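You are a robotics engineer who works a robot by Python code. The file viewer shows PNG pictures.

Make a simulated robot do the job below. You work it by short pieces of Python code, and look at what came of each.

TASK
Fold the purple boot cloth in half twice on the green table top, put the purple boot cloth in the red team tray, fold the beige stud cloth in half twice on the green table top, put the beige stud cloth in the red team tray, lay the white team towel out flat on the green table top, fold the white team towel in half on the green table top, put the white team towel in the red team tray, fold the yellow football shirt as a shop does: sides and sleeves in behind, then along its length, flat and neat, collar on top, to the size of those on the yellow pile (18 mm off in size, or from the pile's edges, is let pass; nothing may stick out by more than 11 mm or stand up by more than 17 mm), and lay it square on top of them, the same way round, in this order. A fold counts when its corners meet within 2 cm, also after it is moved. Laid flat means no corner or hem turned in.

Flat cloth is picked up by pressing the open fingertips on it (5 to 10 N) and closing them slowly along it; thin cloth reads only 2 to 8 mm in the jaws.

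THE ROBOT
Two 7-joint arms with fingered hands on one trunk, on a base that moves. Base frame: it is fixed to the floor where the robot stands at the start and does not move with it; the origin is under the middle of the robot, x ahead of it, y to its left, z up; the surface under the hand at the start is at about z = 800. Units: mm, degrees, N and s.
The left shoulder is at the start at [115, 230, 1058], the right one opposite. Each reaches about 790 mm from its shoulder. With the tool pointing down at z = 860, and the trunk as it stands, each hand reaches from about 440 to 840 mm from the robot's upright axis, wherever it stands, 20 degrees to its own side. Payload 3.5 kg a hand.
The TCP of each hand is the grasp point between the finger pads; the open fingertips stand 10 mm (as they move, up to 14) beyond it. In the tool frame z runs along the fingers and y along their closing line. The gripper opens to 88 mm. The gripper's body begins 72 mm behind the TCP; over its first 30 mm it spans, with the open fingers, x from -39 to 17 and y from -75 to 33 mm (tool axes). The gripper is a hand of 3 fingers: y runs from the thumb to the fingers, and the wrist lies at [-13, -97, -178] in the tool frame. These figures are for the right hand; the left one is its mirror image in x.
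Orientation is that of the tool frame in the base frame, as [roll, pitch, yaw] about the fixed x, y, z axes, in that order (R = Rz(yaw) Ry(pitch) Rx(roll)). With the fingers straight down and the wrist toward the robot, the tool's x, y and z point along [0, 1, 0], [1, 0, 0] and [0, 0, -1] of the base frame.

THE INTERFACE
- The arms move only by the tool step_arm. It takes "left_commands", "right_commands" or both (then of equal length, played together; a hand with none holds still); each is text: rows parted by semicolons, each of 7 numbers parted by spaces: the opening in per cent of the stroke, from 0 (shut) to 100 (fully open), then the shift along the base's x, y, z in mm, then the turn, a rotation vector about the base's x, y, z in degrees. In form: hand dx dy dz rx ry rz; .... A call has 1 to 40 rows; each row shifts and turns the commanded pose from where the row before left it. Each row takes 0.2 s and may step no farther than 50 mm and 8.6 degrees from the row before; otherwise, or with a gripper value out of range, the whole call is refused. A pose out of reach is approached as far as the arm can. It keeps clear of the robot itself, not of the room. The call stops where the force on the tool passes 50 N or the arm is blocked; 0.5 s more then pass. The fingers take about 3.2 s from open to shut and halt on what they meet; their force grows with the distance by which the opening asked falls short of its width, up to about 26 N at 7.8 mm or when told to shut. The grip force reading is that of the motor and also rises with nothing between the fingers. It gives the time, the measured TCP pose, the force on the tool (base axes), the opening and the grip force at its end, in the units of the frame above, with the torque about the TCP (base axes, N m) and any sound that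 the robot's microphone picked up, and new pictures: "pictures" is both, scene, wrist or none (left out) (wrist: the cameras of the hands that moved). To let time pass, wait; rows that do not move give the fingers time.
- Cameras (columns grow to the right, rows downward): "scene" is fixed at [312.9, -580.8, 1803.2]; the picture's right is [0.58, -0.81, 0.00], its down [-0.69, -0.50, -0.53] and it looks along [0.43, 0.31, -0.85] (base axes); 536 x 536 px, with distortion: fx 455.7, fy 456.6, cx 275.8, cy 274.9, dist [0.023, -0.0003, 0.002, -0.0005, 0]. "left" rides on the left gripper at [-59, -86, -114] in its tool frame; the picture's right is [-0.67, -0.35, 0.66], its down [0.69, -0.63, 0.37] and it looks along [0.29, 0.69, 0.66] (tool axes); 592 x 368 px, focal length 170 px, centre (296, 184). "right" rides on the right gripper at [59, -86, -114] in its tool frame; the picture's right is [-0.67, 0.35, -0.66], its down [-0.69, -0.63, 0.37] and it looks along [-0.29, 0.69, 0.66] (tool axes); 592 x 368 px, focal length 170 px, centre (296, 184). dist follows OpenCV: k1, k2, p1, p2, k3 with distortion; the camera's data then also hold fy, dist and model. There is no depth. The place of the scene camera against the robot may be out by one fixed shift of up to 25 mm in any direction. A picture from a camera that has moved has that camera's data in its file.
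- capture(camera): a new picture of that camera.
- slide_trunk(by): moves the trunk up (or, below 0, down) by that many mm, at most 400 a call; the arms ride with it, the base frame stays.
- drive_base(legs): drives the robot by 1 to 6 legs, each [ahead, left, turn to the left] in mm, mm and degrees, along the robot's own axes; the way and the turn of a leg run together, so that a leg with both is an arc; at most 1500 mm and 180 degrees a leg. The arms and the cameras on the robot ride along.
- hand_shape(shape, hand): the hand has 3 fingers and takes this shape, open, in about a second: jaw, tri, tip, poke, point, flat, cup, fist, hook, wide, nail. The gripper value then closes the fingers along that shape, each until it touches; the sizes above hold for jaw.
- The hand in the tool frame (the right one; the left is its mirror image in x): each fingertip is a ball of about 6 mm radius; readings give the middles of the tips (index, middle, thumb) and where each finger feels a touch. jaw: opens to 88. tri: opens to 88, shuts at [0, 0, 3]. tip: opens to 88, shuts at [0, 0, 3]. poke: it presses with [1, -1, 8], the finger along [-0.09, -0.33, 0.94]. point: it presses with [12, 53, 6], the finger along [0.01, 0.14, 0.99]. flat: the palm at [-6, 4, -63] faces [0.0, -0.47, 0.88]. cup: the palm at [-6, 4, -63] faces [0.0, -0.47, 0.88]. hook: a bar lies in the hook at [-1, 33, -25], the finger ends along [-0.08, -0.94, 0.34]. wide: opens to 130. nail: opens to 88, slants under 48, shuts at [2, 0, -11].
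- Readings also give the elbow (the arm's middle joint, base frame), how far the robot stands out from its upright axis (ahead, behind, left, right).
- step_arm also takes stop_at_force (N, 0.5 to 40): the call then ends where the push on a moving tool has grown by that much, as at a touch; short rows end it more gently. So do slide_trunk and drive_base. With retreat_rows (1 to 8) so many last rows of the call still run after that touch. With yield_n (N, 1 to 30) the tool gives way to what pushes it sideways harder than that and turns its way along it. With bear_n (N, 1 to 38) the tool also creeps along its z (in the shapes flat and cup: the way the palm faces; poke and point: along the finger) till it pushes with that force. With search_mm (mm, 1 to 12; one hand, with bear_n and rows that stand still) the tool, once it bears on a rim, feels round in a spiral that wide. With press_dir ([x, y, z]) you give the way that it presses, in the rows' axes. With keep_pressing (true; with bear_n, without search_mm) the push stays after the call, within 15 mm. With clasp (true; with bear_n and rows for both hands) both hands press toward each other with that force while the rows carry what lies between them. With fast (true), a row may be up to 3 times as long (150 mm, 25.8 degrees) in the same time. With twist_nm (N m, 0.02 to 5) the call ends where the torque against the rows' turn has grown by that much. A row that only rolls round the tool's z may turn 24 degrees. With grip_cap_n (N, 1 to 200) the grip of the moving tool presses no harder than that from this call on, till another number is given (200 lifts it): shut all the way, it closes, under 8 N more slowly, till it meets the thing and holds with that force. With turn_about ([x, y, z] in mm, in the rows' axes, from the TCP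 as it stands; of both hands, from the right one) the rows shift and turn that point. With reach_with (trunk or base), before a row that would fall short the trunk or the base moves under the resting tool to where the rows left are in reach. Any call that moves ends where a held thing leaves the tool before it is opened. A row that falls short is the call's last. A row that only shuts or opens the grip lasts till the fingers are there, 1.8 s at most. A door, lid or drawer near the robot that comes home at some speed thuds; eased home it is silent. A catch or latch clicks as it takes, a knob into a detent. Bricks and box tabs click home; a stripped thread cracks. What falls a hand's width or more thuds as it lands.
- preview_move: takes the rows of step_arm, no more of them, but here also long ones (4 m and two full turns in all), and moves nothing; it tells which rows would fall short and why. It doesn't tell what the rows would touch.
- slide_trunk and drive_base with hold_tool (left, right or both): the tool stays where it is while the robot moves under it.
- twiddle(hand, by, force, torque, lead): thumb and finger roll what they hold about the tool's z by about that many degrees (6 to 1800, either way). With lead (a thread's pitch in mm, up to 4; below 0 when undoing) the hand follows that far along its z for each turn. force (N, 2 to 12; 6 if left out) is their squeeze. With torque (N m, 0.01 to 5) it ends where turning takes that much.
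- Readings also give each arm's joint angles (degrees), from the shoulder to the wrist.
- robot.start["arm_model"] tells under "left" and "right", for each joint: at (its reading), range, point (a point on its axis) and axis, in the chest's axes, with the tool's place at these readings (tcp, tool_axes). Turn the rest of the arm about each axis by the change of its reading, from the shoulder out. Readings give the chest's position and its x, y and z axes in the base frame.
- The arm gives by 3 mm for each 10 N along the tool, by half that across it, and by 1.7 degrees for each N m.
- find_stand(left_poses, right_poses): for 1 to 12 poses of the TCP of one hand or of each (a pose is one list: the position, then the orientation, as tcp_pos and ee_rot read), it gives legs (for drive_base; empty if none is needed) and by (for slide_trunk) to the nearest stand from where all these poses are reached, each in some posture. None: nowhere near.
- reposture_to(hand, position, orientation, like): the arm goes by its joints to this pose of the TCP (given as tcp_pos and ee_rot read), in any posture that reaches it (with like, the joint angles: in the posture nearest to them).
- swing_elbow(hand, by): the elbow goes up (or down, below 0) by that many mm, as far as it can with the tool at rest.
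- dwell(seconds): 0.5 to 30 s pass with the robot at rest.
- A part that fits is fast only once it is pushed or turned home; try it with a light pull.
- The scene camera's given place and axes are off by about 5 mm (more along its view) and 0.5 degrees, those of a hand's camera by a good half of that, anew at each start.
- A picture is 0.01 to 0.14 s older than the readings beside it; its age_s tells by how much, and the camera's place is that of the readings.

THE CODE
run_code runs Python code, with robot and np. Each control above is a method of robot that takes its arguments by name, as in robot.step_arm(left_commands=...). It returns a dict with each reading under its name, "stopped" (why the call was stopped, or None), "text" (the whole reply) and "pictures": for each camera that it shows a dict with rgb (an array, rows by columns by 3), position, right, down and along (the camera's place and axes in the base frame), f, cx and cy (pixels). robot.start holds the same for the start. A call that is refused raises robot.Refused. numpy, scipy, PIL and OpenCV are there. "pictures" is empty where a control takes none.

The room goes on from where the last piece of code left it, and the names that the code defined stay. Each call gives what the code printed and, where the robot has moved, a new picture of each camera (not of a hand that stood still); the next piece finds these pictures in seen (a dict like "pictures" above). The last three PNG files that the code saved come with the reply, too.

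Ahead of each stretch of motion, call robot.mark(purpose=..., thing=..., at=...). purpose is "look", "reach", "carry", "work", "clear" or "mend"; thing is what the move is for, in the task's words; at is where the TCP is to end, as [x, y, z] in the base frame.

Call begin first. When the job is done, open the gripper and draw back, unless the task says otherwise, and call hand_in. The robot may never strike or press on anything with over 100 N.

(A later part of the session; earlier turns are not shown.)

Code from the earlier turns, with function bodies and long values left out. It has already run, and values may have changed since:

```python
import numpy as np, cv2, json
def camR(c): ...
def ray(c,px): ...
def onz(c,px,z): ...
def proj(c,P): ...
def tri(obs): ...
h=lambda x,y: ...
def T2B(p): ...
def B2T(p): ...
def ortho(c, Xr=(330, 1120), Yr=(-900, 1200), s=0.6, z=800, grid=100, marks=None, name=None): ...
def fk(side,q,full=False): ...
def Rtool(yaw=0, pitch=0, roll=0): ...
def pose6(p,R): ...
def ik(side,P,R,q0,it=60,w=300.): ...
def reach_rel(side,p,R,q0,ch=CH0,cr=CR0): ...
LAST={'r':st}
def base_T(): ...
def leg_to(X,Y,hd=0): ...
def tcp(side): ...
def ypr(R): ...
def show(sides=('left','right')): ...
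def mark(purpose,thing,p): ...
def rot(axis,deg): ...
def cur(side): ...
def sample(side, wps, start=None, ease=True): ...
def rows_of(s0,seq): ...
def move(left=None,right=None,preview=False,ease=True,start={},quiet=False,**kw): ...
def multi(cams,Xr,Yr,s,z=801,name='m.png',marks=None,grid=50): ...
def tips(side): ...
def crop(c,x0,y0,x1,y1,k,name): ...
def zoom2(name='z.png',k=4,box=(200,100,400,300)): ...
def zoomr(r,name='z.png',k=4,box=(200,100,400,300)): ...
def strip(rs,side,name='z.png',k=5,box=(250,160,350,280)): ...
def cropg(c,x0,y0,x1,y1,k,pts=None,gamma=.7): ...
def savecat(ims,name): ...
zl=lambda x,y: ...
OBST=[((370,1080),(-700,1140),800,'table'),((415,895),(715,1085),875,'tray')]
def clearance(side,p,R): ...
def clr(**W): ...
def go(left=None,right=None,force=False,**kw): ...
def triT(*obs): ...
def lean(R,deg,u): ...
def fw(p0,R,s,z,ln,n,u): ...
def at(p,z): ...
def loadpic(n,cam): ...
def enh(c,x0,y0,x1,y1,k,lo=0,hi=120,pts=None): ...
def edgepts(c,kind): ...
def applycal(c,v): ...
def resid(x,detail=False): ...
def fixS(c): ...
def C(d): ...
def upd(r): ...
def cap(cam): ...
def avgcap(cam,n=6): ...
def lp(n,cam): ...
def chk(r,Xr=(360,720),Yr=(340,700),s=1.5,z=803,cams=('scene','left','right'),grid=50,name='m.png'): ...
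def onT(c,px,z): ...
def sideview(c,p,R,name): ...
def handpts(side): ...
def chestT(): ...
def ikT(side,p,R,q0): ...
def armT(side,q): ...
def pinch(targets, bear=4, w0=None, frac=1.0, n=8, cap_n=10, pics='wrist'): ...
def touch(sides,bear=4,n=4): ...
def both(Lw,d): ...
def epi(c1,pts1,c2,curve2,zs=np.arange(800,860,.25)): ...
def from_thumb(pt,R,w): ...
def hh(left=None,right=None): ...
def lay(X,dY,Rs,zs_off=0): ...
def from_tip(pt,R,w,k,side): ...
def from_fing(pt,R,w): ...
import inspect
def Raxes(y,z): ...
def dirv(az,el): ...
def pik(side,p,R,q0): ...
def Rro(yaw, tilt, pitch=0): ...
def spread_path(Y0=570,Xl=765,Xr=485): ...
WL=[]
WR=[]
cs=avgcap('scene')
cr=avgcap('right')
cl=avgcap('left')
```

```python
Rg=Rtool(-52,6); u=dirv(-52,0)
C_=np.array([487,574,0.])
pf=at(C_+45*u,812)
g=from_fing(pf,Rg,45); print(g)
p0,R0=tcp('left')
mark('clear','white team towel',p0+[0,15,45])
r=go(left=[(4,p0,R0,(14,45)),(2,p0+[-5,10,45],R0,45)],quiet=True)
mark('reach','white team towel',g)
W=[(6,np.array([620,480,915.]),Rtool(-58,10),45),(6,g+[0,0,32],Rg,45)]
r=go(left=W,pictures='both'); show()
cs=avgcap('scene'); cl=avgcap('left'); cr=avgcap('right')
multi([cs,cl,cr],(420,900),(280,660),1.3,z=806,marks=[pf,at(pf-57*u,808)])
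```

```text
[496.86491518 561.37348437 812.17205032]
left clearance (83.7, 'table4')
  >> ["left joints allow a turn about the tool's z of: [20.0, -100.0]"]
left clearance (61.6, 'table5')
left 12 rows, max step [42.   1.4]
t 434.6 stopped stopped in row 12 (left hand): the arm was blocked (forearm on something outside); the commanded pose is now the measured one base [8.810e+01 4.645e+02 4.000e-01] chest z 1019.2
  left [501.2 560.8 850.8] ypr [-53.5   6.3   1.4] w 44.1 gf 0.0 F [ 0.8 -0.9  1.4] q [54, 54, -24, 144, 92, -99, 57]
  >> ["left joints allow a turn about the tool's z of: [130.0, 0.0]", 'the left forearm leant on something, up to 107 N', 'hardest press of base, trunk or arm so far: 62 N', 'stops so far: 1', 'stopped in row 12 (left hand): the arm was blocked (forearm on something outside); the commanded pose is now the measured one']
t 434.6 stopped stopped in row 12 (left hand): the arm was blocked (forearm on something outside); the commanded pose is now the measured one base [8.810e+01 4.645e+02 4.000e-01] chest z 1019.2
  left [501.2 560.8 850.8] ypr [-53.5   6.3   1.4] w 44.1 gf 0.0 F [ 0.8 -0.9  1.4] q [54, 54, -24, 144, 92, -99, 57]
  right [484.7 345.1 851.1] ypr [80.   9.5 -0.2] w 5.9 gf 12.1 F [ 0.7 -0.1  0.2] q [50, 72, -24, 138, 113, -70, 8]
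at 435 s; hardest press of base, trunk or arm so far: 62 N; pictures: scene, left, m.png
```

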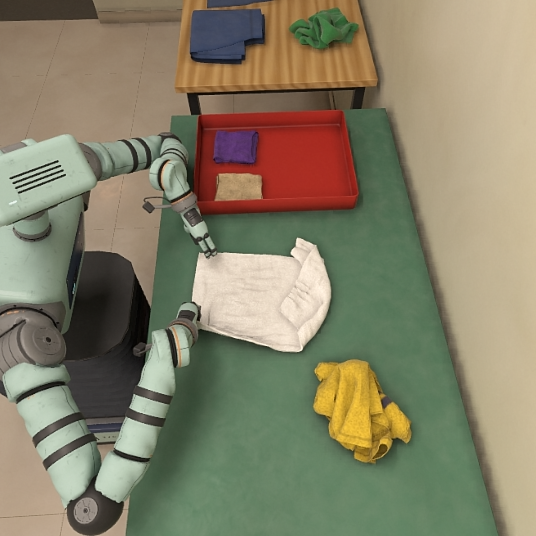

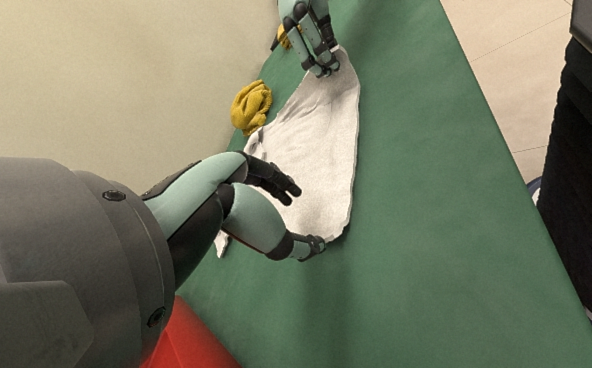

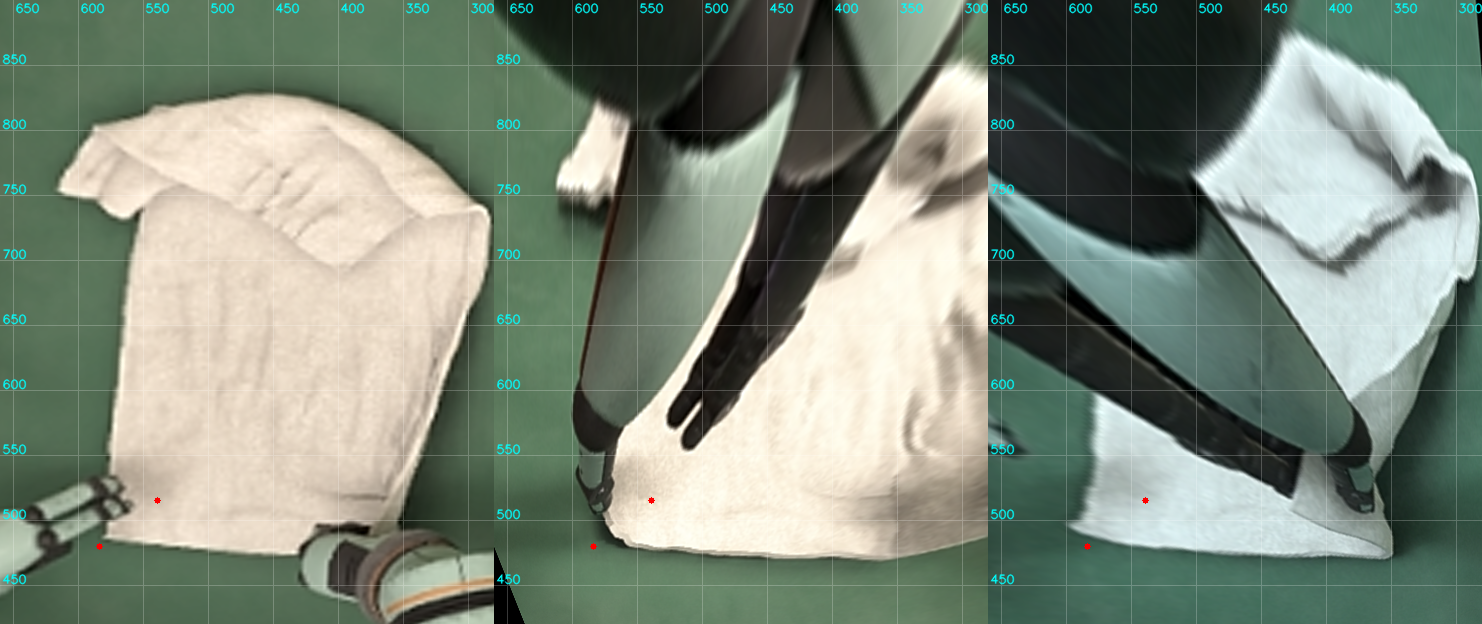

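```python
print(r['text'])
print([k for k in r.keys()])
for k in r:
    if 'elbow' in k: print(k,B2T(np.array(r[k],float)) if np.size(r[k])==3 else r[k])
savecat([cropg(cs,100,90,380,240,5,gamma=1.0)],'a.png')
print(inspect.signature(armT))
```

```text
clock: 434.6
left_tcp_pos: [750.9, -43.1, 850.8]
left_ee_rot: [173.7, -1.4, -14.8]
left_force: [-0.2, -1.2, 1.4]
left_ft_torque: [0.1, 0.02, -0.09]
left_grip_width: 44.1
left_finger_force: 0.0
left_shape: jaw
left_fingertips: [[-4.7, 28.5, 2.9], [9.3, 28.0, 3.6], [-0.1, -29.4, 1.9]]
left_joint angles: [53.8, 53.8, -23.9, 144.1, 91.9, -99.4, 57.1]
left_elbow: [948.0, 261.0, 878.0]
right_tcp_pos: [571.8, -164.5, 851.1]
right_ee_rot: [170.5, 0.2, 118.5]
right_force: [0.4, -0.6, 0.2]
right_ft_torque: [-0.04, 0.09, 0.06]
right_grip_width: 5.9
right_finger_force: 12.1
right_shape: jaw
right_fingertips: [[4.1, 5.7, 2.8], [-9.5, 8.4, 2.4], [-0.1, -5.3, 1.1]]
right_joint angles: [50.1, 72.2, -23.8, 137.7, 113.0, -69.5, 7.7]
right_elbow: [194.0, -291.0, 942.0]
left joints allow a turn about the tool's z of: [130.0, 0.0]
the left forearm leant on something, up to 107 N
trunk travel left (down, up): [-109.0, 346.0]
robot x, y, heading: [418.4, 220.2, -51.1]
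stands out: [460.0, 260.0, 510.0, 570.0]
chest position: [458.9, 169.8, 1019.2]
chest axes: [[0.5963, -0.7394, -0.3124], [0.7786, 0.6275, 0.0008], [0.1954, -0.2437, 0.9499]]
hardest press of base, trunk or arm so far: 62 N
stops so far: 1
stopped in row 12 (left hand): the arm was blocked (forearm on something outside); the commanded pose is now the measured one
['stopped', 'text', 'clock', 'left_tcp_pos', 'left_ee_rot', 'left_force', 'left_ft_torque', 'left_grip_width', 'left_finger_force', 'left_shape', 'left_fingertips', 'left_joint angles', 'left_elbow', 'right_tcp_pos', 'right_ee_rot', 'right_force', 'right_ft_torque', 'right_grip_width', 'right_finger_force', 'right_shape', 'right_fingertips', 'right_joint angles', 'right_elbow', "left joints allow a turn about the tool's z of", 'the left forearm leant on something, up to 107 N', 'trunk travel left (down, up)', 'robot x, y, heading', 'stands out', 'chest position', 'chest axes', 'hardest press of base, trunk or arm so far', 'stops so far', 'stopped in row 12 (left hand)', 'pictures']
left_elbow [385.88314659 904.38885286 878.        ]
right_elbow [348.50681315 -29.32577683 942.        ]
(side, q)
at 435 s; hardest press of base, trunk or arm so far: 62 N; pictures: a.png
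```

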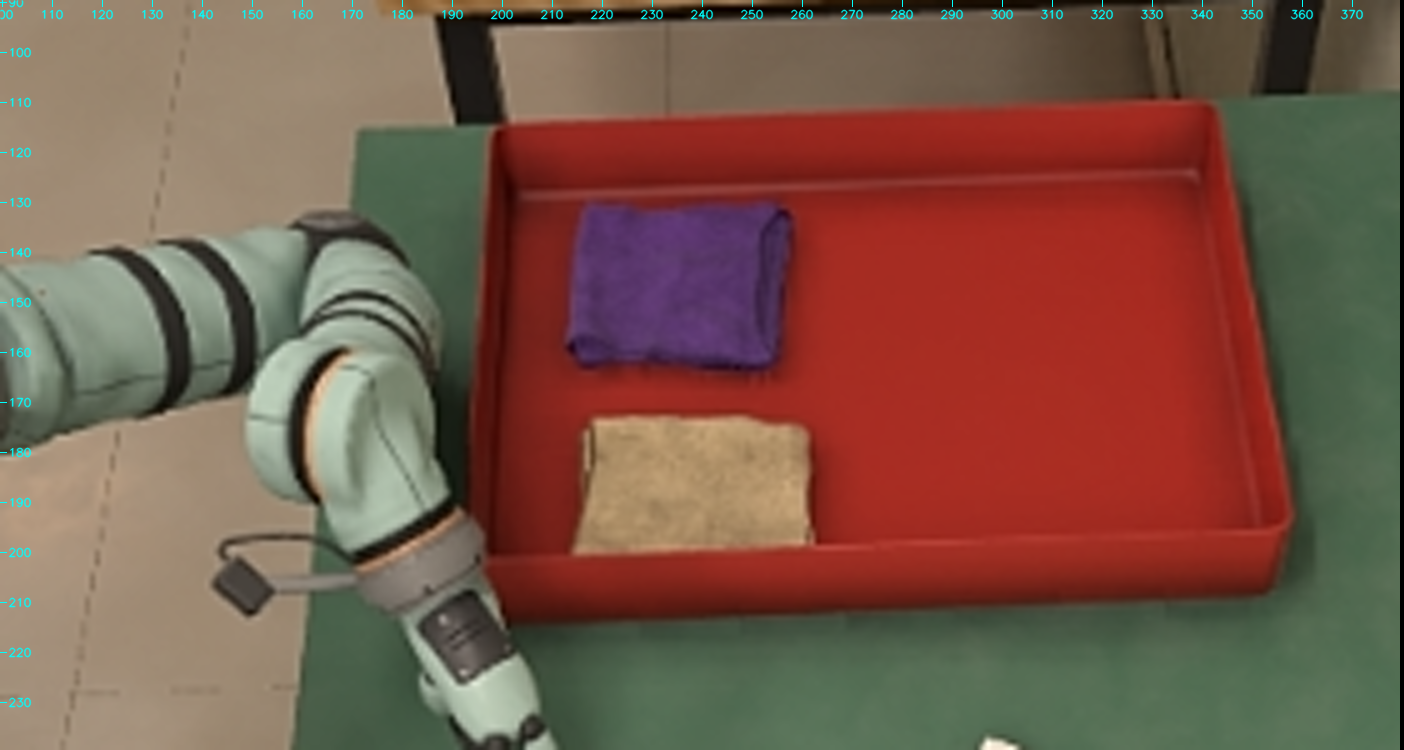

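```python
print(np.round(armT('left',np.array(r['left_joint angles']))[0] if isinstance(armT('left',np.array(r['left_joint angles'])),tuple) else armT('left',np.array(r['left_joint angles']))))
mark('mend','left arm clear of the red team tray',tcp('left')[0])
r=robot.slide_trunk(by=100,hold_tool='both'); upd(r); show()
def elb(r=None):
    r=r or LAST
    for s in ('left','right'):
        if s+'_elbow' in r: print(s,'elbow',np.round(B2T(np.array(r[s+'_elbow'],float))),end='; ')
    print()
elb(r); print(r['stopped']); print(r['text'][-400:])
```

```text
[498. 563. 853.]
t 436.8 stopped None base [8.830e+01 4.646e+02 4.000e-01] chest z 1130.8
  left [501.5 560.9 849.7] ypr [-53.4   6.3   1.2] w 44.1 gf 0.1 F [ 1.1 -1.3 -0.5] q [31, 42, -31, 128, 71, -84, 31]
  right [485.  345.8 849.2] ypr [80.   9.4 -0.1] w 5.9 gf 12.2 F [ 0.5 -0.2  1.4] q [35, 58, -35, 122, 100, -66, -11]
left elbow [284. 882. 920.]; right elbow [293.  -2. 983.]; 
None
.8, -35.3, 121.8, 100.5, -65.7, -10.7]
right_elbow: [181.0, -231.0, 983.0]
trunk travel left (down, up): [-209.0, 246.0]
robot x, y, heading: [418.6, 220.1, -51.1]
stands out: [460.0, 260.0, 490.0, 540.0]
chest position: [430.8, 205.4, 1130.8]
chest axes: [[0.6191, -0.7682, -0.1629], [0.7787, 0.6275, 0.0003], [0.102, -0.127, 0.9867]]
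hardest press of base, trunk or arm so far: 62 N
stops so far: 1
at 437 s; hardest press of base, trunk or arm so far: 62 N; pictures: scene
```

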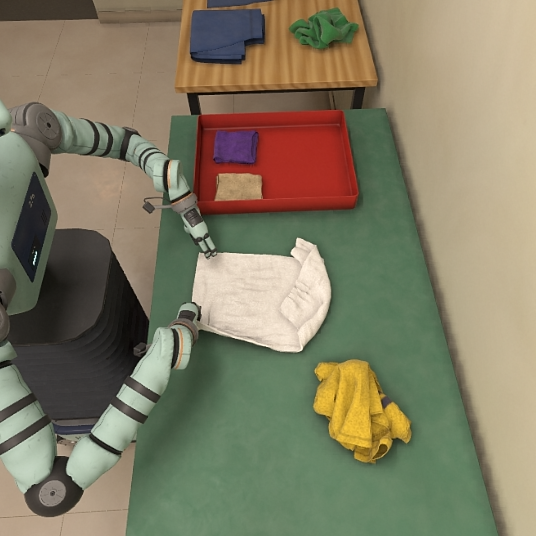

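```python
print(armT('left',np.array(r['left_joint angles'])))
print(LAST.keys() if isinstance(LAST,dict) else type(LAST))
print(OBST)
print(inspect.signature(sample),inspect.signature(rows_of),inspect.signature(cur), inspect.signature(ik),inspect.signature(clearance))
import dis
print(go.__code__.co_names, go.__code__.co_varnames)
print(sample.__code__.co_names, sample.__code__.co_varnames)
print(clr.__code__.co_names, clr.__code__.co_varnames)
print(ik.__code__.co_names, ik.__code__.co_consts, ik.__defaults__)
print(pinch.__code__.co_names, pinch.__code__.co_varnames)
```

```text
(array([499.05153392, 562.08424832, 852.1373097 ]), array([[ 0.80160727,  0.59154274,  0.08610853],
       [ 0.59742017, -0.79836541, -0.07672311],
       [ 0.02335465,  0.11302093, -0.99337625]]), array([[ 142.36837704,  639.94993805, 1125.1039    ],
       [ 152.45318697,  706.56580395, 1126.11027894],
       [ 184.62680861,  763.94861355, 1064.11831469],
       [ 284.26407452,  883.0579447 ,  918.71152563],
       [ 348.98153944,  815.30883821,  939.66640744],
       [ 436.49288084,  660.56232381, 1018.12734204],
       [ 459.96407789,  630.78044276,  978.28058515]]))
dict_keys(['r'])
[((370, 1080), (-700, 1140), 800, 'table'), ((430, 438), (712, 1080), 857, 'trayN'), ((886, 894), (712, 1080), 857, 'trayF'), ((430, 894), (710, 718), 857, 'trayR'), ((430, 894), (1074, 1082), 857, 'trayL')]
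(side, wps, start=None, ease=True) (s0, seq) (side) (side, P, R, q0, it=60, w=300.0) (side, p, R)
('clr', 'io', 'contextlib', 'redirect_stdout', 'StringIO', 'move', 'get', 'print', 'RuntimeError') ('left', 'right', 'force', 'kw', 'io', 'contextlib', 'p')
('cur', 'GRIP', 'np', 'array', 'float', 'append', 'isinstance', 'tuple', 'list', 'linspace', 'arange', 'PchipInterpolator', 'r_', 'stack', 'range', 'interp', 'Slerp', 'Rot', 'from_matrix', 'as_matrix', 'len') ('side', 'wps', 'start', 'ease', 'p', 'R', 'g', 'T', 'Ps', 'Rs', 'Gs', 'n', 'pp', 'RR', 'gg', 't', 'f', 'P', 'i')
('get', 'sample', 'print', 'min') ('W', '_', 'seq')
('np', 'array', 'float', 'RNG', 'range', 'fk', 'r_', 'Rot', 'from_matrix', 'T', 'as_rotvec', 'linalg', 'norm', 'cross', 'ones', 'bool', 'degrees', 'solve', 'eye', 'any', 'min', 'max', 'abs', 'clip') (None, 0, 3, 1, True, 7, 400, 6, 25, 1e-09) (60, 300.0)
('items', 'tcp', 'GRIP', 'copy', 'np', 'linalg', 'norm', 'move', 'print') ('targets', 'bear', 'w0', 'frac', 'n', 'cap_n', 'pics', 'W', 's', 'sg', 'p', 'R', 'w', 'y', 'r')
at 437 s; hardest press of base, trunk or arm so far: 62 N; pictures: none, as the robot has not moved
```

```python
TRAYDX=44
def obst():
    return [((370,1080),(-700,1140),801.5,'table'),((430+TRAYDX,894+TRAYDX),(710,1082),857,'tray'),((600,850),(-420,-150),880,'pile')]
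def boxd(P,b):
    (x0,x1),(y0,y1),z,_=b
    return np.sqrt(np.maximum(0,np.maximum(x0-P[:,0],P[:,0]-x1))**2+np.maximum(0,np.maximum(y0-P[:,1],P[:,1]-y1))**2+np.maximum(0,P[:,2]-z)**2)
def armclr(side,W,q=None):
    q=np.array(LAST['r'][side+'_joint angles'],float) if q is None else np.array(q,float)
    o=sample(side,W); seq=o[1] if isinstance(o,tuple) and len(o)==2 else o
    best=(1e9,None,None); emax=0
    for i,s_ in enumerate(seq):
        q,e=ikT(side,s_[0],s_[1],q); emax=max(emax,e)
        J=armT(side,q)[2]
        P=np.vstack([np.linspace(J[2],J[3],5),np.linspace(J[3],J[5],8)])
        for b in obst():
            d=boxd(P,b).min()-48
            if d<best[0]: best=(round(d),b[3],i)
    return best,np.round(J[3]),np.round(q),round(float(emax),1)
_go=globals().get('_go0',go); _go0=_go
def go(left=None,right=None,force=False,amin=25,**kw):
    for s,W in (('left',left),('right',right)):
        if W:
            b,el,q,e=armclr(s,W); print(s,'forearm clr',b,'elbow',el,'ikerr',e)
            if b[0]<amin: raise RuntimeError('forearm too close')
    r=_go0(left=left,right=right,force=force,**kw); elb(r); return r
def elb(r=None):
    r=r or LAST['r']
    print('   elbows',[np.round(B2T(np.array(r[s+'_elbow'],float))).tolist() for s in ('left','right')])
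o=sample('left',[(3,g,Rg,45)]); print(type(o),len(o)); print(o[0]); print(o[1][0] if len(o)==2 else '')
print(armclr('left',[(3,g,Rg,45)]))
```

```text
<class 'tuple'> 2
(array([501.45767677, 560.86210285, 849.7       ]), array([[ 0.8015998 ,  0.5921735 ,  0.0822697 ],
       [ 0.59749408, -0.79830709, -0.07554216],
       [ 0.02094242,  0.10971024, -0.99374296]]))
(array([500.2669608 , 560.99468324, 839.97053157]), array([[ 0.79716225,  0.59892683,  0.07628242],
       [ 0.60360399, -0.79348204, -0.07777191],
       [ 0.01394905,  0.1080412 , -0.99404855]]), 45)
((81, 'tray', 2), array([263., 876., 901.]), array([ 26.,  40., -32., 125.,  65., -79.,  26.]), 0.7)
at 437 s; hardest press of base, trunk or arm so far: 62 N; pictures: none, as the robot has not moved
```

```python
mark('reach','white team towel',g)
r=go(left=[(4,g+[0,0,3],Rg,45)],quiet=True)
touch(['left'],bear=4); show(); print(tips('left'))
r=pinch({'left':+1},bear=4,cap_n=12); show()
cl=avgcap('left'); cs=avgcap('scene')
savecat([cropg(cl,220,140,400,300,5,gamma=1.5),cropg(cs,170,220,240,290,8,gamma=1.4)],'a.png')
```

```text
left forearm clr (83, 'tray', 3) elbow [265. 876. 902.] ikerr 0.3
left clearance (32.6, 'table5')
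  >> ["left joints allow a turn about the tool's z of: [270.0, -90.0]", 'hardest press of base, trunk or arm so far: 62 N', 'stops so far: 1']
   elbows [[264.0, 877.0, 905.0], [293.0, -2.0, 984.0]]
left 4 rows, max step [0. 0.]
t 439.7 stopped None base [8.830e+01 4.646e+02 4.000e-01] chest z 1130.8
  left [497.6 560.6 814.3] ypr [-51.8   6.1   0.3] w 44.1 gf 0.0 F [-1.3  0.8  1.4] q [26, 40, -32, 126, 65, -79, 27]
  >> ["left joints allow a turn about the tool's z of: [270.0, -90.0]", 'hardest press of base, trunk or arm so far: 62 N', 'stops so far: 1']
t 439.7 stopped None base [8.830e+01 4.646e+02 4.000e-01] chest z 1130.8
  left [497.6 560.6 814.3] ypr [-51.8   6.1   0.3] w 44.1 gf 0.0 F [-1.3  0.8  1.4] q [26, 40, -32, 126, 65, -79, 27]
  right [484.8 345.7 850. ] ypr [80.   9.5 -0.1] w 5.9 gf 11.9 F [ 0.2 -0.3  1.7] q [35, 58, -35, 122, 100, -66, -11]
[[511.66918259 535.15113062 814.42033498]
 [522.41265765 544.14340307 813.74448014]
 [479.63647393 583.33946541 809.28613934]]
left 11 rows, max step [2.6 0. ]
t 442.4 stopped None base [8.830e+01 4.646e+02 4.000e-01] chest z 1130.8
  left [510.6 543.8 813.6] ypr [-51.9   6.2   0.4] w 0.0 gf 11.9 F [ 0.1 -1.5  4.6] q [29, 37, -34, 122, 64, -80, 28]
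  >> ["left joints allow a turn about the tool's z of: [260.0, -80.0]", 'hardest press of base, trunk or arm so far: 62 N', 'stops so far: 1']
left [[-4.6, 2.2, 3.0], [9.1, 3.5, 3.8], [-0.1, -10.0, 3.9]]
t 442.4 stopped None base [8.830e+01 4.646e+02 4.000e-01] chest z 1130.8
  left [510.6 543.8 813.6] ypr [-51.9   6.2   0.4] w 0.0 gf 11.9 F [ 0.1 -1.5  4.6] q [29, 37, -34, 122, 64, -80, 28]
  right [484.7 345.4 849.9] ypr [80.   9.5 -0.1] w 5.9 gf 11.9 F [ 0.3 -0.5  1.7] q [35, 58, -35, 122, 101, -66, -11]
at 442 s; hardest press of base, trunk or arm so far: 62 N; pictures: scene, left, a.png
```

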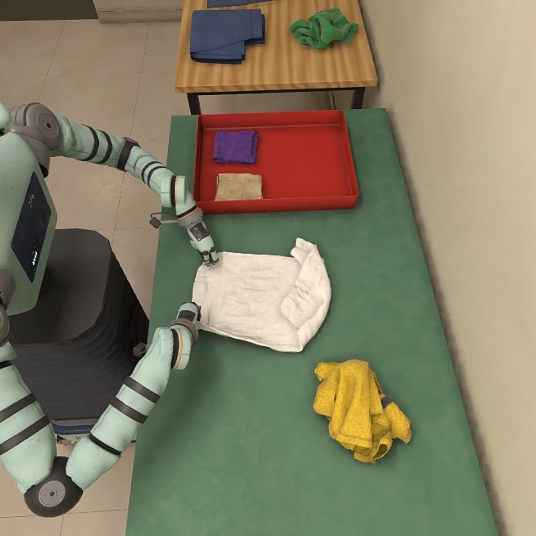

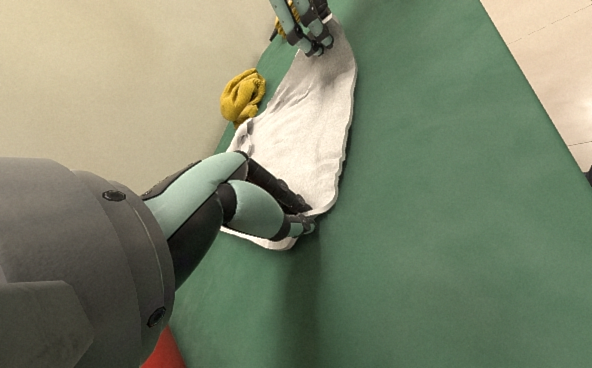

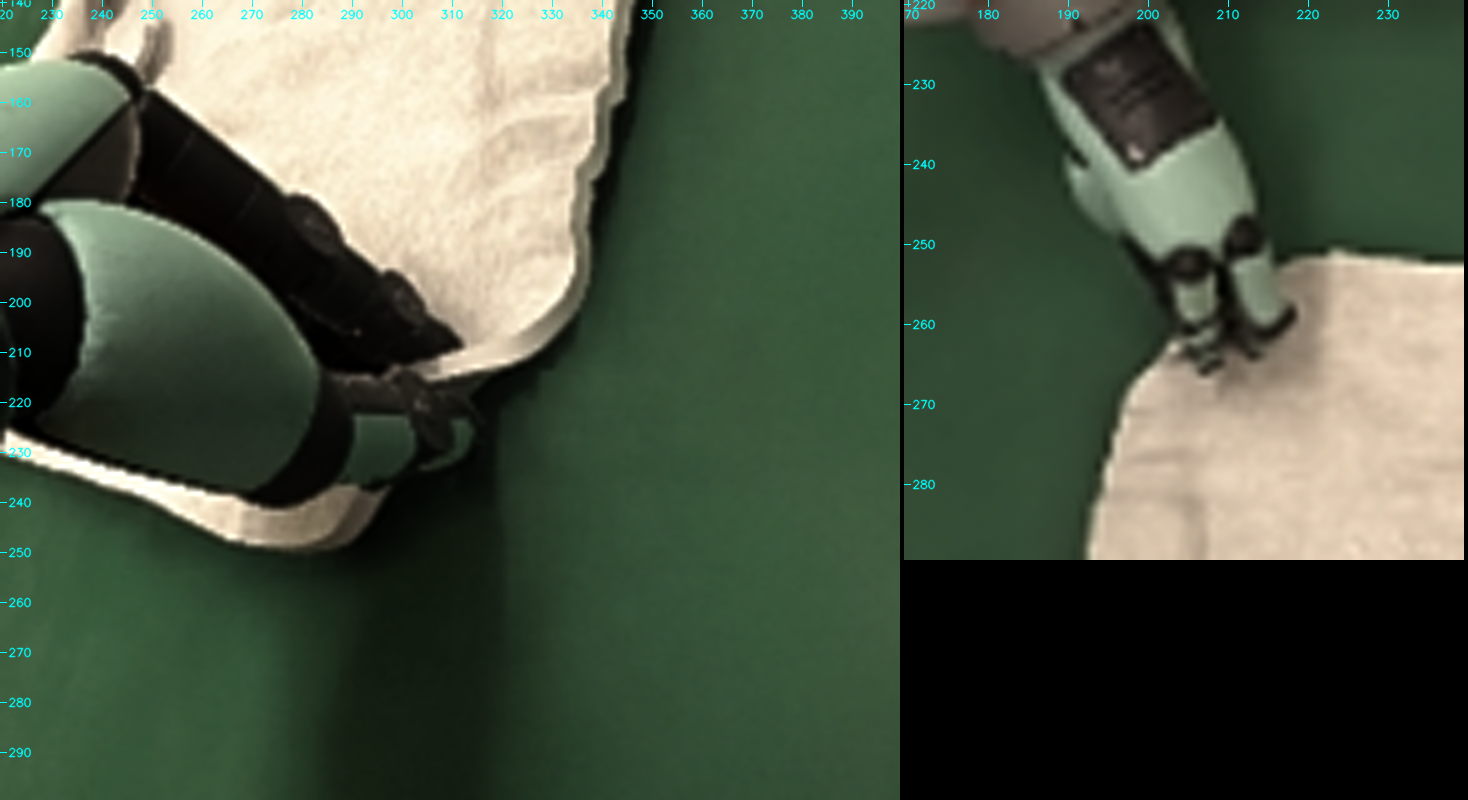

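```python
WL=[(3,np.array([508,550,860.]),Rtool(-52,8),0),(4,np.array([535,575,980.]),Rtool(-52,12),0),(5,np.array([660,587,1160.]),Rtool(-48,25),0),(7,np.array([830,587,1265.]),Rtool(-42,35),0)]
WR=[(3,np.array([492,345,868.]),Rtool(80,10),0),(4,np.array([527,365,980.]),Rtool(74,12),0),(5,np.array([655,375,1160.]),Rtool(60,22),0),(7,np.array([825,375,1265.]),Rtool(48,30),0)]
for s,W in (('left',WL),('right',WR)): print(armclr(s,W))
print(hh(WL,WR))
p=move(left=WL,right=WR,preview=True)
```

```text
((81, 'tray', 0), array([ 458.,  738., 1207.]), array([103.,  31., -12.,  34.,  91., -74., -10.]), 1.0)
((144, 'table', 0), array([ 447.,  237., 1262.]), array([115.,  29., -33.,  11., 115., -75., -22.]), 4.5)
hand-hand (132.0, 1)
132.0
left 19 rows, max step [49.4  2.7]
right 19 rows, max step [49.8  3.4]
right hand would fall short: row 18 (row 18: the arm is stretched; short by 4.0 mm and 0.0 degrees; no clear posture reaches the last pose from here; it does with the base 100.0 mm ahead and 0.0 to the left; it does with the tool turned by [-2.0, -30.0, 0.0] degrees about the base axes; with reach_with the robot looks for a place from which the rows are in reach)
left fingertips at the last pose, as now bent (base frame): [[971.0, -287.0, 1261.0], [985.0, -290.0, 1262.0], [977.0, -278.0, 1254.0]]
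right fingertips at the last pose, as now bent (base frame): [[814.0, -409.0, 1265.0], [815.0, -423.0, 1266.0], [802.0, -412.0, 1261.0]]
at 442 s; hardest press of base, trunk or arm so far: 62 N; pictures: scene
```

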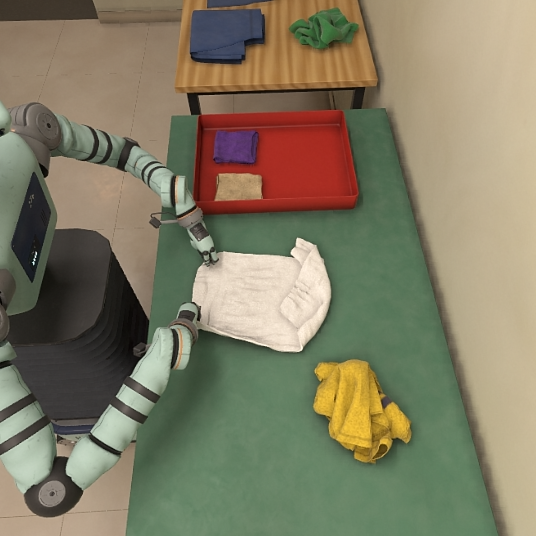

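```python
UB=np.array([-1.,0,0])
WL=[(3,np.array([508,550,860.]),Rtool(-52,8),0),(4,np.array([535,575,980.]),Rtool(-52,12),0),(6,np.array([660,587,1160.]),lean(Rtool(-52,18),10,UB),0),(7,np.array([835,587,1262.]),lean(Rtool(-50,22),22,UB),0)]
WR=[(3,np.array([492,345,868.]),Rtool(80,10),0),(4,np.array([527,365,980.]),Rtool(74,12),0),(6,np.array([655,375,1160.]),lean(Rtool(66,18),12,UB),0),(7,np.array([830,375,1262.]),lean(Rtool(60,22),28,UB),0)]
print(WR[-1][2][:,2],WL[-1][2][:,2])
mark('work','white team towel',WR[-1][1])
r=go(left=WL[:1],right=WR[:1],quiet=True,pictures='wrist')
ok=r['left_finger_force']>5
cl=cap('left'); savecat([cropg(cl,200,120,420,330,4,gamma=1.5)],'a.png')
show()
```

```text
[ 0.60066545  0.32441883 -0.73072118] [ 0.57058808 -0.2869653  -0.76946745]
left forearm clr (83, 'table', 0) elbow [293. 874. 918.] ikerr 0.3
right forearm clr (145, 'table', 0) elbow [301.  -1. 992.] ikerr 0.2
left clearance (43.5, 'table5')
right clearance (73.9, 'table5')
  >> ["left joints allow a turn about the tool's z of: [270.0, -90.0]", "right joints allow a turn about the tool's z of: [100.0, -240.0]", 'hardest press of base, trunk or arm so far: 62 N', 'stops so far: 1']
   elbows [[294.0, 877.0, 921.0], [301.0, -3.0, 994.0]]
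t 443.5 stopped None base [8.830e+01 4.646e+02 4.000e-01] chest z 1130.8
  left [508.1 550.7 858.3] ypr [-52.3   7.6  -0.2] w 0.0 gf 12.1 F [0.2 0.4 0.7] q [33, 41, -31, 128, 71, -83, 33]
  right [492.3 345.  869. ] ypr [80. 10.  0.] w 5.9 gf 11.4 F [0.6 0.  0.4] q [37, 59, -34, 122, 104, -66, -10]
at 443 s; hardest press of base, trunk or arm so far: 62 N; pictures: scene, right, left, a.png
```

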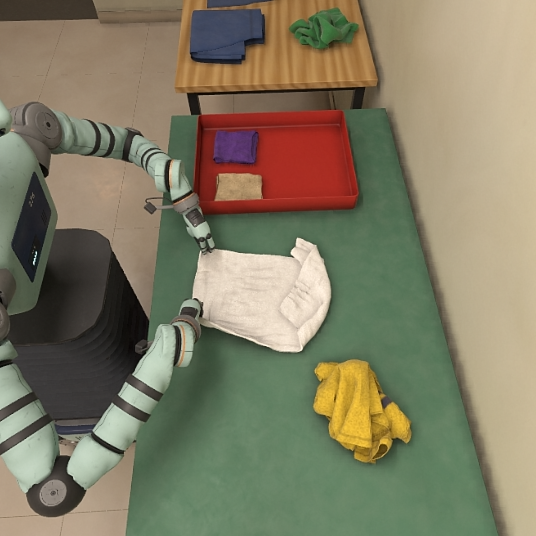

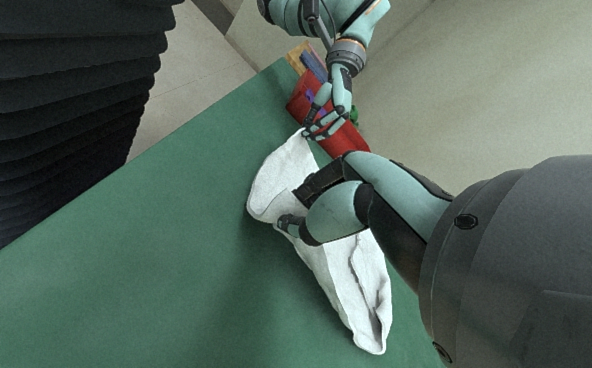

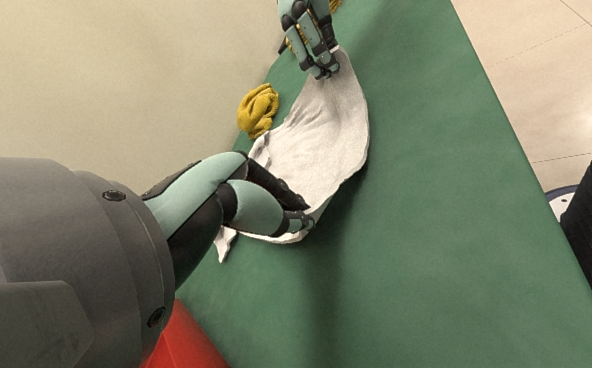

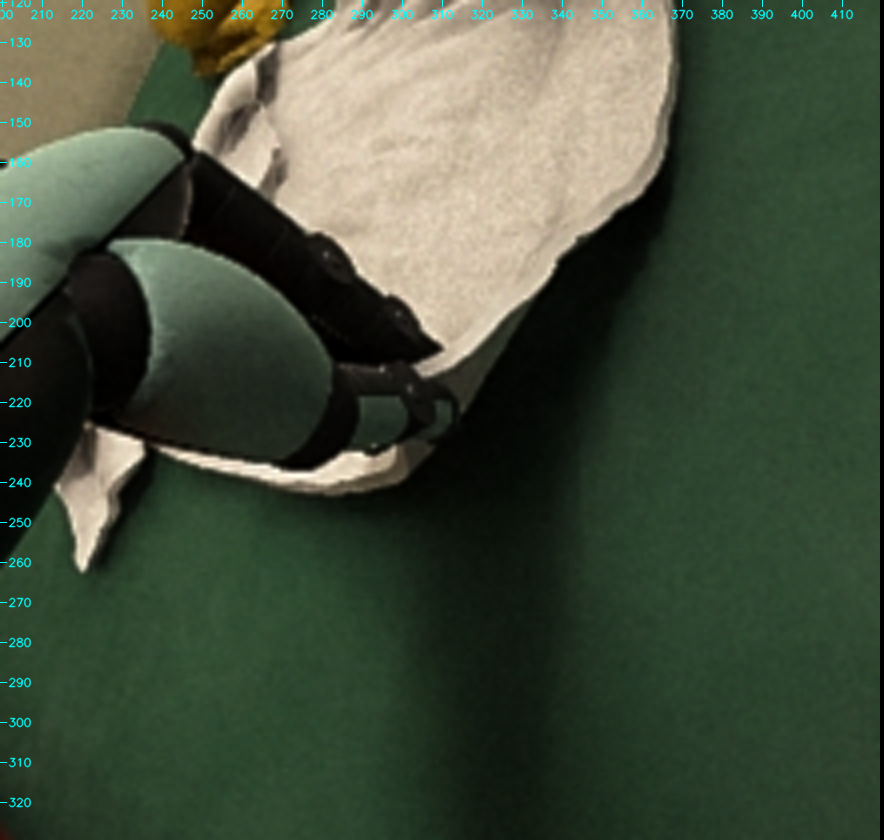

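```python
WL=[(4,np.array([535,585,980.]),Rtool(-52,12),0),(6,np.array([660,597,1160.]),lean(Rtool(-52,18),10,UB),0),(7,np.array([835,597,1262.]),lean(Rtool(-50,22),22,UB),0)]
WR=[(4,np.array([532,362,980.]),Rtool(74,12),0),(6,np.array([660,370,1160.]),lean(Rtool(66,18),12,UB),0),(7,np.array([835,370,1262.]),lean(Rtool(60,22),28,UB),0)]
r=go(left=WL,right=WR,pictures='both'); show()
cs=avgcap('scene'); savecat([cropg(cs,260,90,400,300,5,gamma=1.4)],'a.png')
```

```text
left forearm clr (96, 'table', 0) elbow [ 460.  745. 1194.] ikerr 0.7
right forearm clr (158, 'table', 0) elbow [ 460.  200. 1213.] ikerr 0.8
left clearance (90.5, 'table5')
right clearance (100.7, 'table5')
left 17 rows, max step [42.5  2.4]
right 17 rows, max step [39.9  2.9]
t 448.0 stopped None base [8.830e+01 4.646e+02 4.000e-01] chest z 1130.1
  left [ 835.1  596.8 1261. ] ypr [-59.8  34.9  20.1] w 0.0 gf 12.1 F [-3.2 -0.   1. ] q [99, 32, -11, 40, 93, -74, -25]
  right [ 834.6  369.4 1261.3] ypr [ 73.9  33.  -29.1] w 5.5 gf 11.9 F [-2.  -0.2 -0.3] q [103, 34, -23, 35, 109, -70, -41]
  >> ["left joints allow a turn about the tool's z of: [10.0, -120.0]", "right joints allow a turn about the tool's z of: [130.0, 0.0]", 'hardest press of base, trunk or arm so far: 62 N', 'stops so far: 1']
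   elbows [[460.0, 750.0, 1189.0], [461.0, 191.0, 1207.0]]
t 448.0 stopped None base [8.830e+01 4.646e+02 4.000e-01] chest z 1130.1
  left [ 835.1  596.8 1261. ] ypr [-59.8  34.9  20.1] w 0.0 gf 12.1 F [-3.2 -0.   1. ] q [99, 32, -11, 40, 93, -74, -25]
  right [ 834.6  369.4 1261.3] ypr [ 73.9  33.  -29.1] w 5.5 gf 11.9 F [-2.  -0.2 -0.3] q [103, 34, -23, 35, 109, -70, -41]
at 450 s; hardest press of base, trunk or arm so far: 62 N; pictures: scene, right, left, a.png
```

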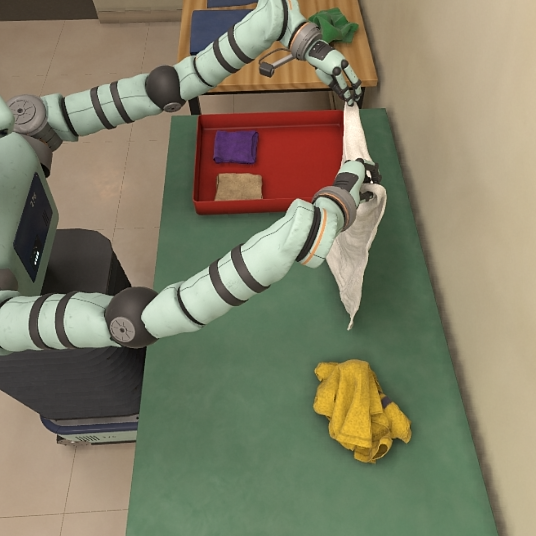

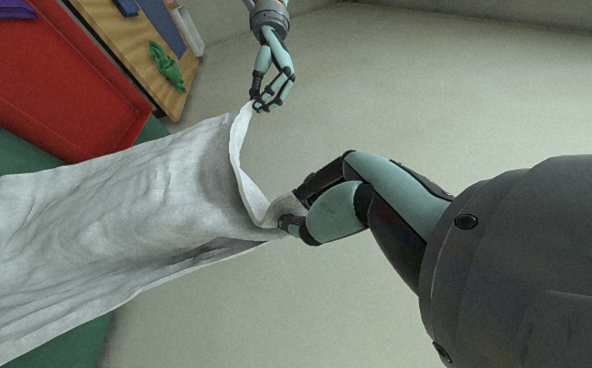

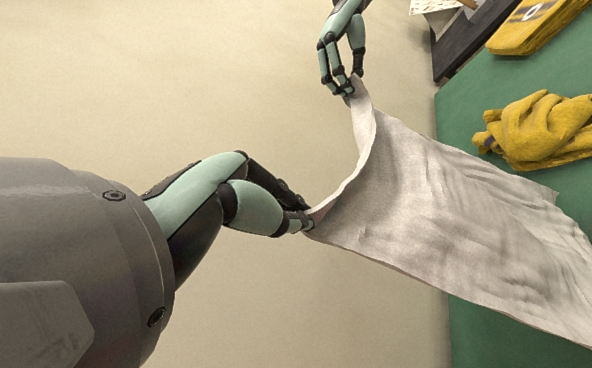

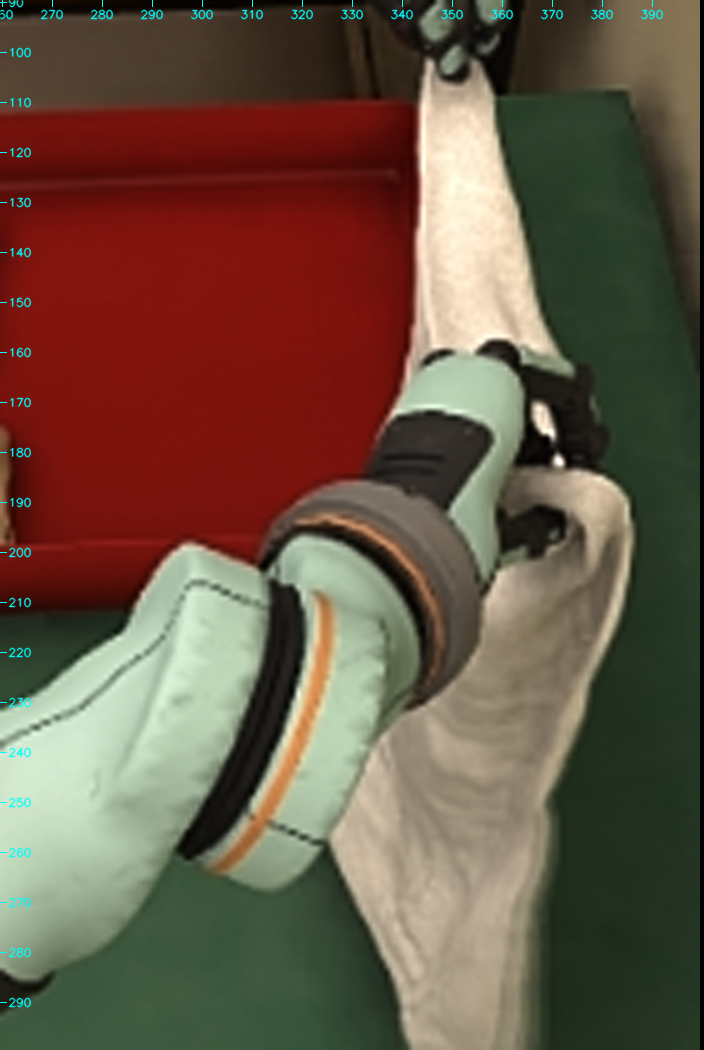

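```python
cl=avgcap('left'); cr=avgcap('right'); cs=avgcap('scene')
savecat([cropg(cl,290,60,420,240,5,gamma=1.3),cropg(cr,200,80,330,260,5,gamma=1.1)],'a.png')
savecat([cropg(cl,450,120,592,368,3,gamma=1.3),cropg(cs,300,230,400,350,6,gamma=1.3),cropg(cr,0,150,150,368,3,gamma=1.1)],'b.png')
print(triT((cs,(349,329)),(cl,(558,192))))
```

```text
([853.6, 324.5, 826.8], [[-0.7, 0.2], [-1.6, 0.3]])
at 451 s; hardest press of base, trunk or arm so far: 62 N; pictures: a.png, b.png
```

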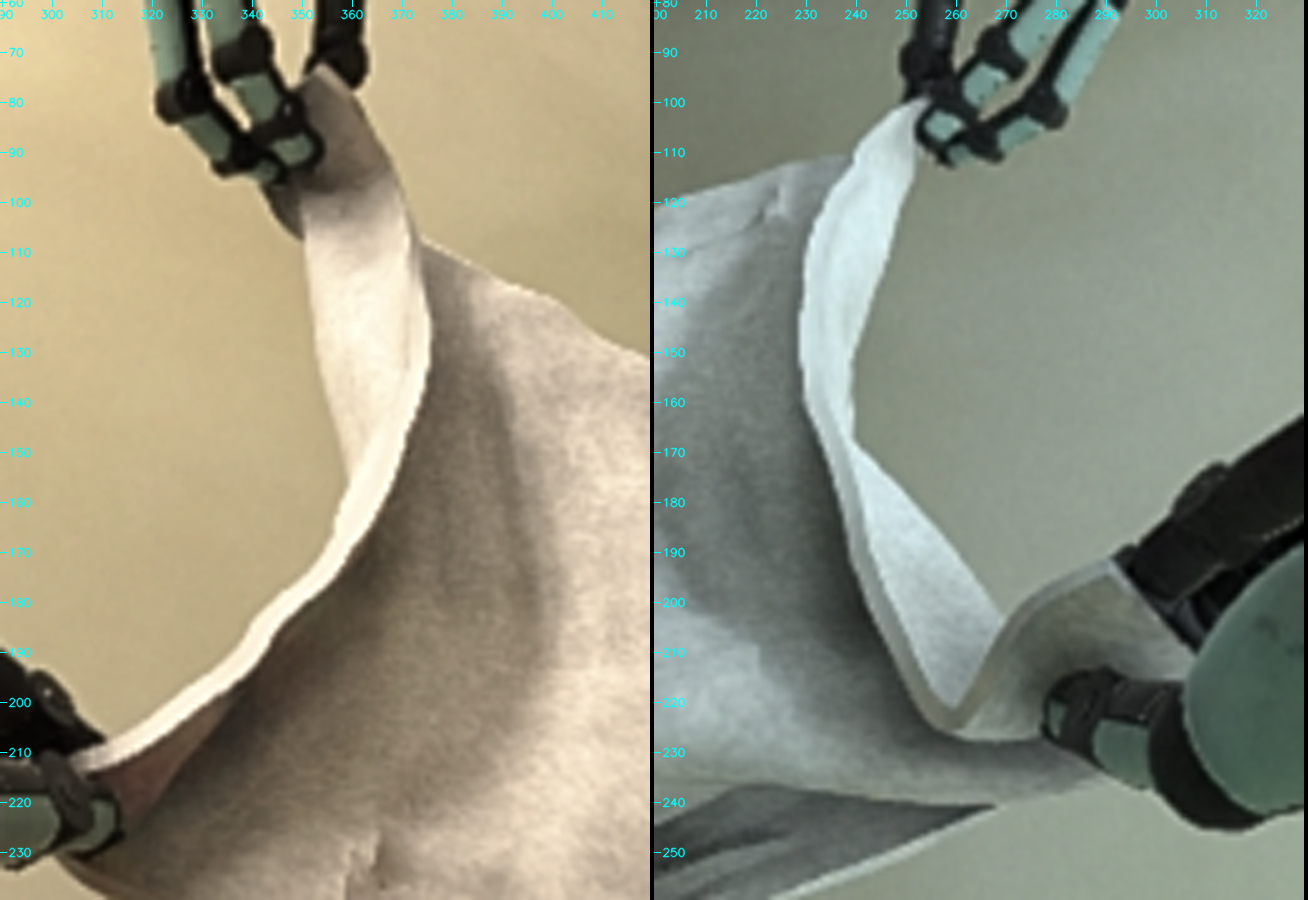

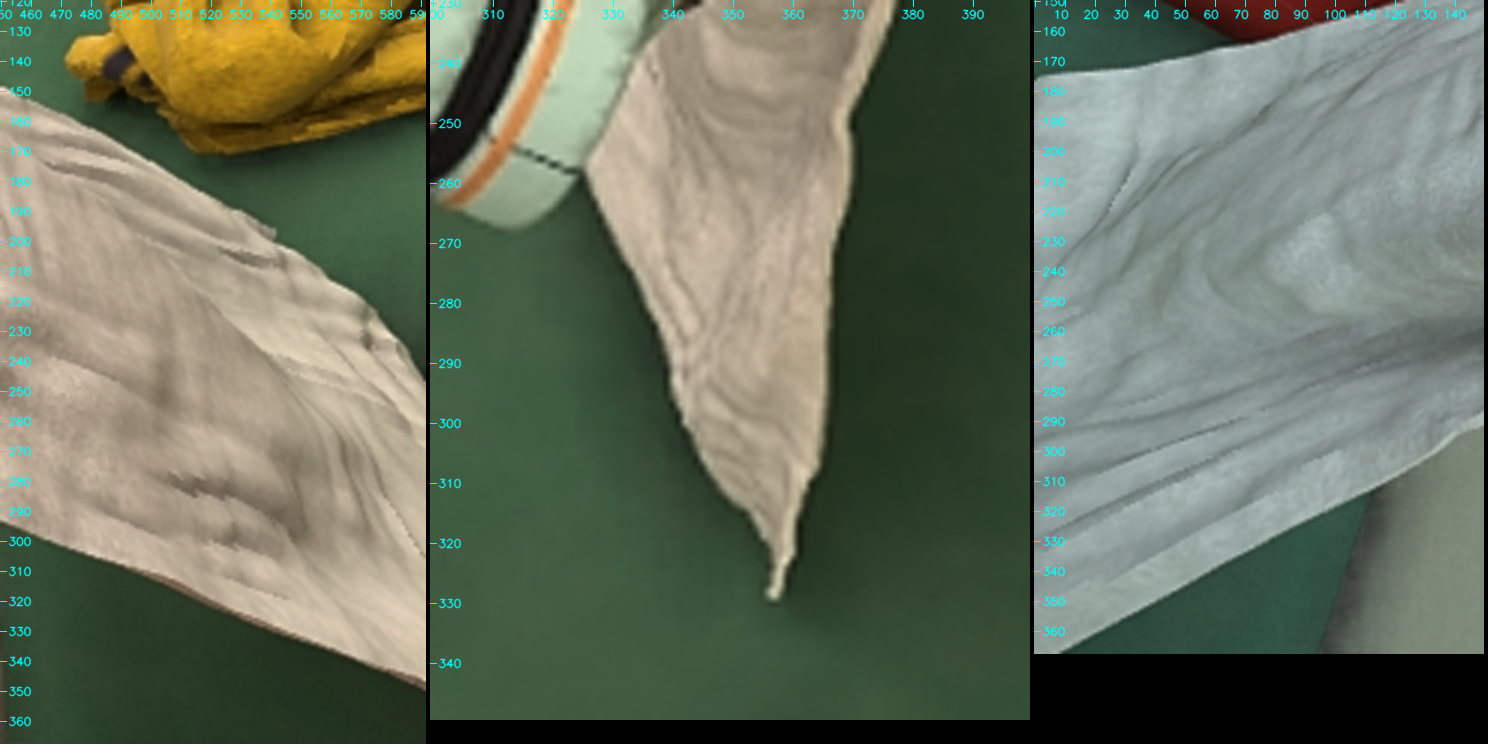

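```python
path=[(2,815,1228,1.0),(4,740,1160,.8),(4,640,1070,.5),(4,540,970,.2),(4,462,880,0),(4,424,828,0),(2,416,820,0)]
WL=[];WR=[]
for n,X,z,f in path:
    WL.append((n,np.array([X-8*(1-f),603,z]),lean(Rtool(-50-22*(1-f),22),22*f,UB),0))
    WR.append((n,np.array([X,366,z]),lean(Rtool(60+25*(1-f),22),28*f,UB),0))
for s,W in (('left',WL),('right',WR)): print(armclr(s,W))
print(hh(WL,WR)); clr(left=WL,right=WR)
p=move(left=WL,right=WR,preview=True)
```

```text
((89, 'tray', 22), array([126., 890., 884.]), array([ -1.,  38., -10., 132.,  95., -73., -23.]), 0.9)
((96, 'table', 23), array([219.,  -0., 937.]), array([ 16.,  53., -30., 126., 103., -58., -31.]), 0.9)
hand-hand (171.4, 17)
171.4
left clearance (32.1, 'trayR2')
right clearance (33.2, 'table4')
left 24 rows, max step [36.8  2.3]
right 24 rows, max step [36.4  2.8]
every row is in reach
left fingertips at the last pose, as now bent (base frame): [[721.0, 57.0, 818.0], [732.0, 49.0, 818.0], [729.0, 61.0, 814.0]]
right fingertips at the last pose, as now bent (base frame): [[549.0, -91.0, 820.0], [559.0, -102.0, 820.0], [542.0, -101.0, 817.0]]
at 451 s; hardest press of base, trunk or arm so far: 62 N; pictures: scene
```

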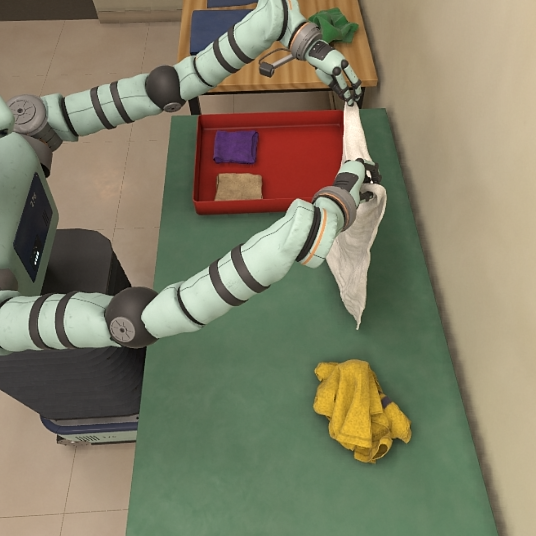

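```python
OBST0=list(OBST)
def set_tray(dx):
    global TRAYDX
    TRAYDX=dx
    OBST[:]=[OBST0[0]]+[((x0+dx,x1+dx),y,z,n) for (x0,x1),y,z,n in OBST0[1:]]
set_tray(44)
mark('work','white team towel',WR[-1][1])
r=go(left=WL,right=WR,pictures='both'); show()
cs=avgcap('scene'); cl=avgcap('left'); cr=avgcap('right')
multi([cs,cl,cr],(360,920),(300,680),1.3,z=806)
```

```text
left forearm clr (89, 'tray', 22) elbow [126. 890. 884.] ikerr 0.9
right forearm clr (96, 'table', 23) elbow [219.  -0. 937.] ikerr 0.9
left clearance (33.2, 'table4')
right clearance (33.2, 'table4')
left 24 rows, max step [36.8  2.3]
right 24 rows, max step [36.4  2.8]
t 456.7 stopped None base [8.830e+01 4.646e+02 4.000e-01] chest z 1131.7
  left [408.  603.2 820. ] ypr [-72.   21.9   0.2] w 0.0 gf 11.5 F [-0.9  0.7  0.9] q [-1, 38, -10, 132, 96, -73, -24]
  right [416.7 366.1 820.4] ypr [84.7 22.4 -0.1] w 5.5 gf 11.9 F [-1.  -1.3  0.9] q [16, 54, -30, 126, 102, -56, -32]
  >> ["left joints allow a turn about the tool's z of: [220.0, -40.0]", "right joints allow a turn about the tool's z of: [70.0, -220.0]", 'hardest press of base, trunk or arm so far: 62 N', 'stops so far: 1']
   elbows [[123.0, 889.0, 886.0], [218.0, -2.0, 939.0]]
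t 456.7 stopped None base [8.830e+01 4.646e+02 4.000e-01] chest z 1131.7
  left [408.  603.2 820. ] ypr [-72.   21.9   0.2] w 0.0 gf 11.5 F [-0.9  0.7  0.9] q [-1, 38, -10, 132, 96, -73, -24]
  right [416.7 366.1 820.4] ypr [84.7 22.4 -0.1] w 5.5 gf 11.9 F [-1.  -1.3  0.9] q [16, 54, -30, 126, 102, -56, -32]
at 457 s; hardest press of base, trunk or arm so far: 62 N; pictures: scene, right, left, m.png
```

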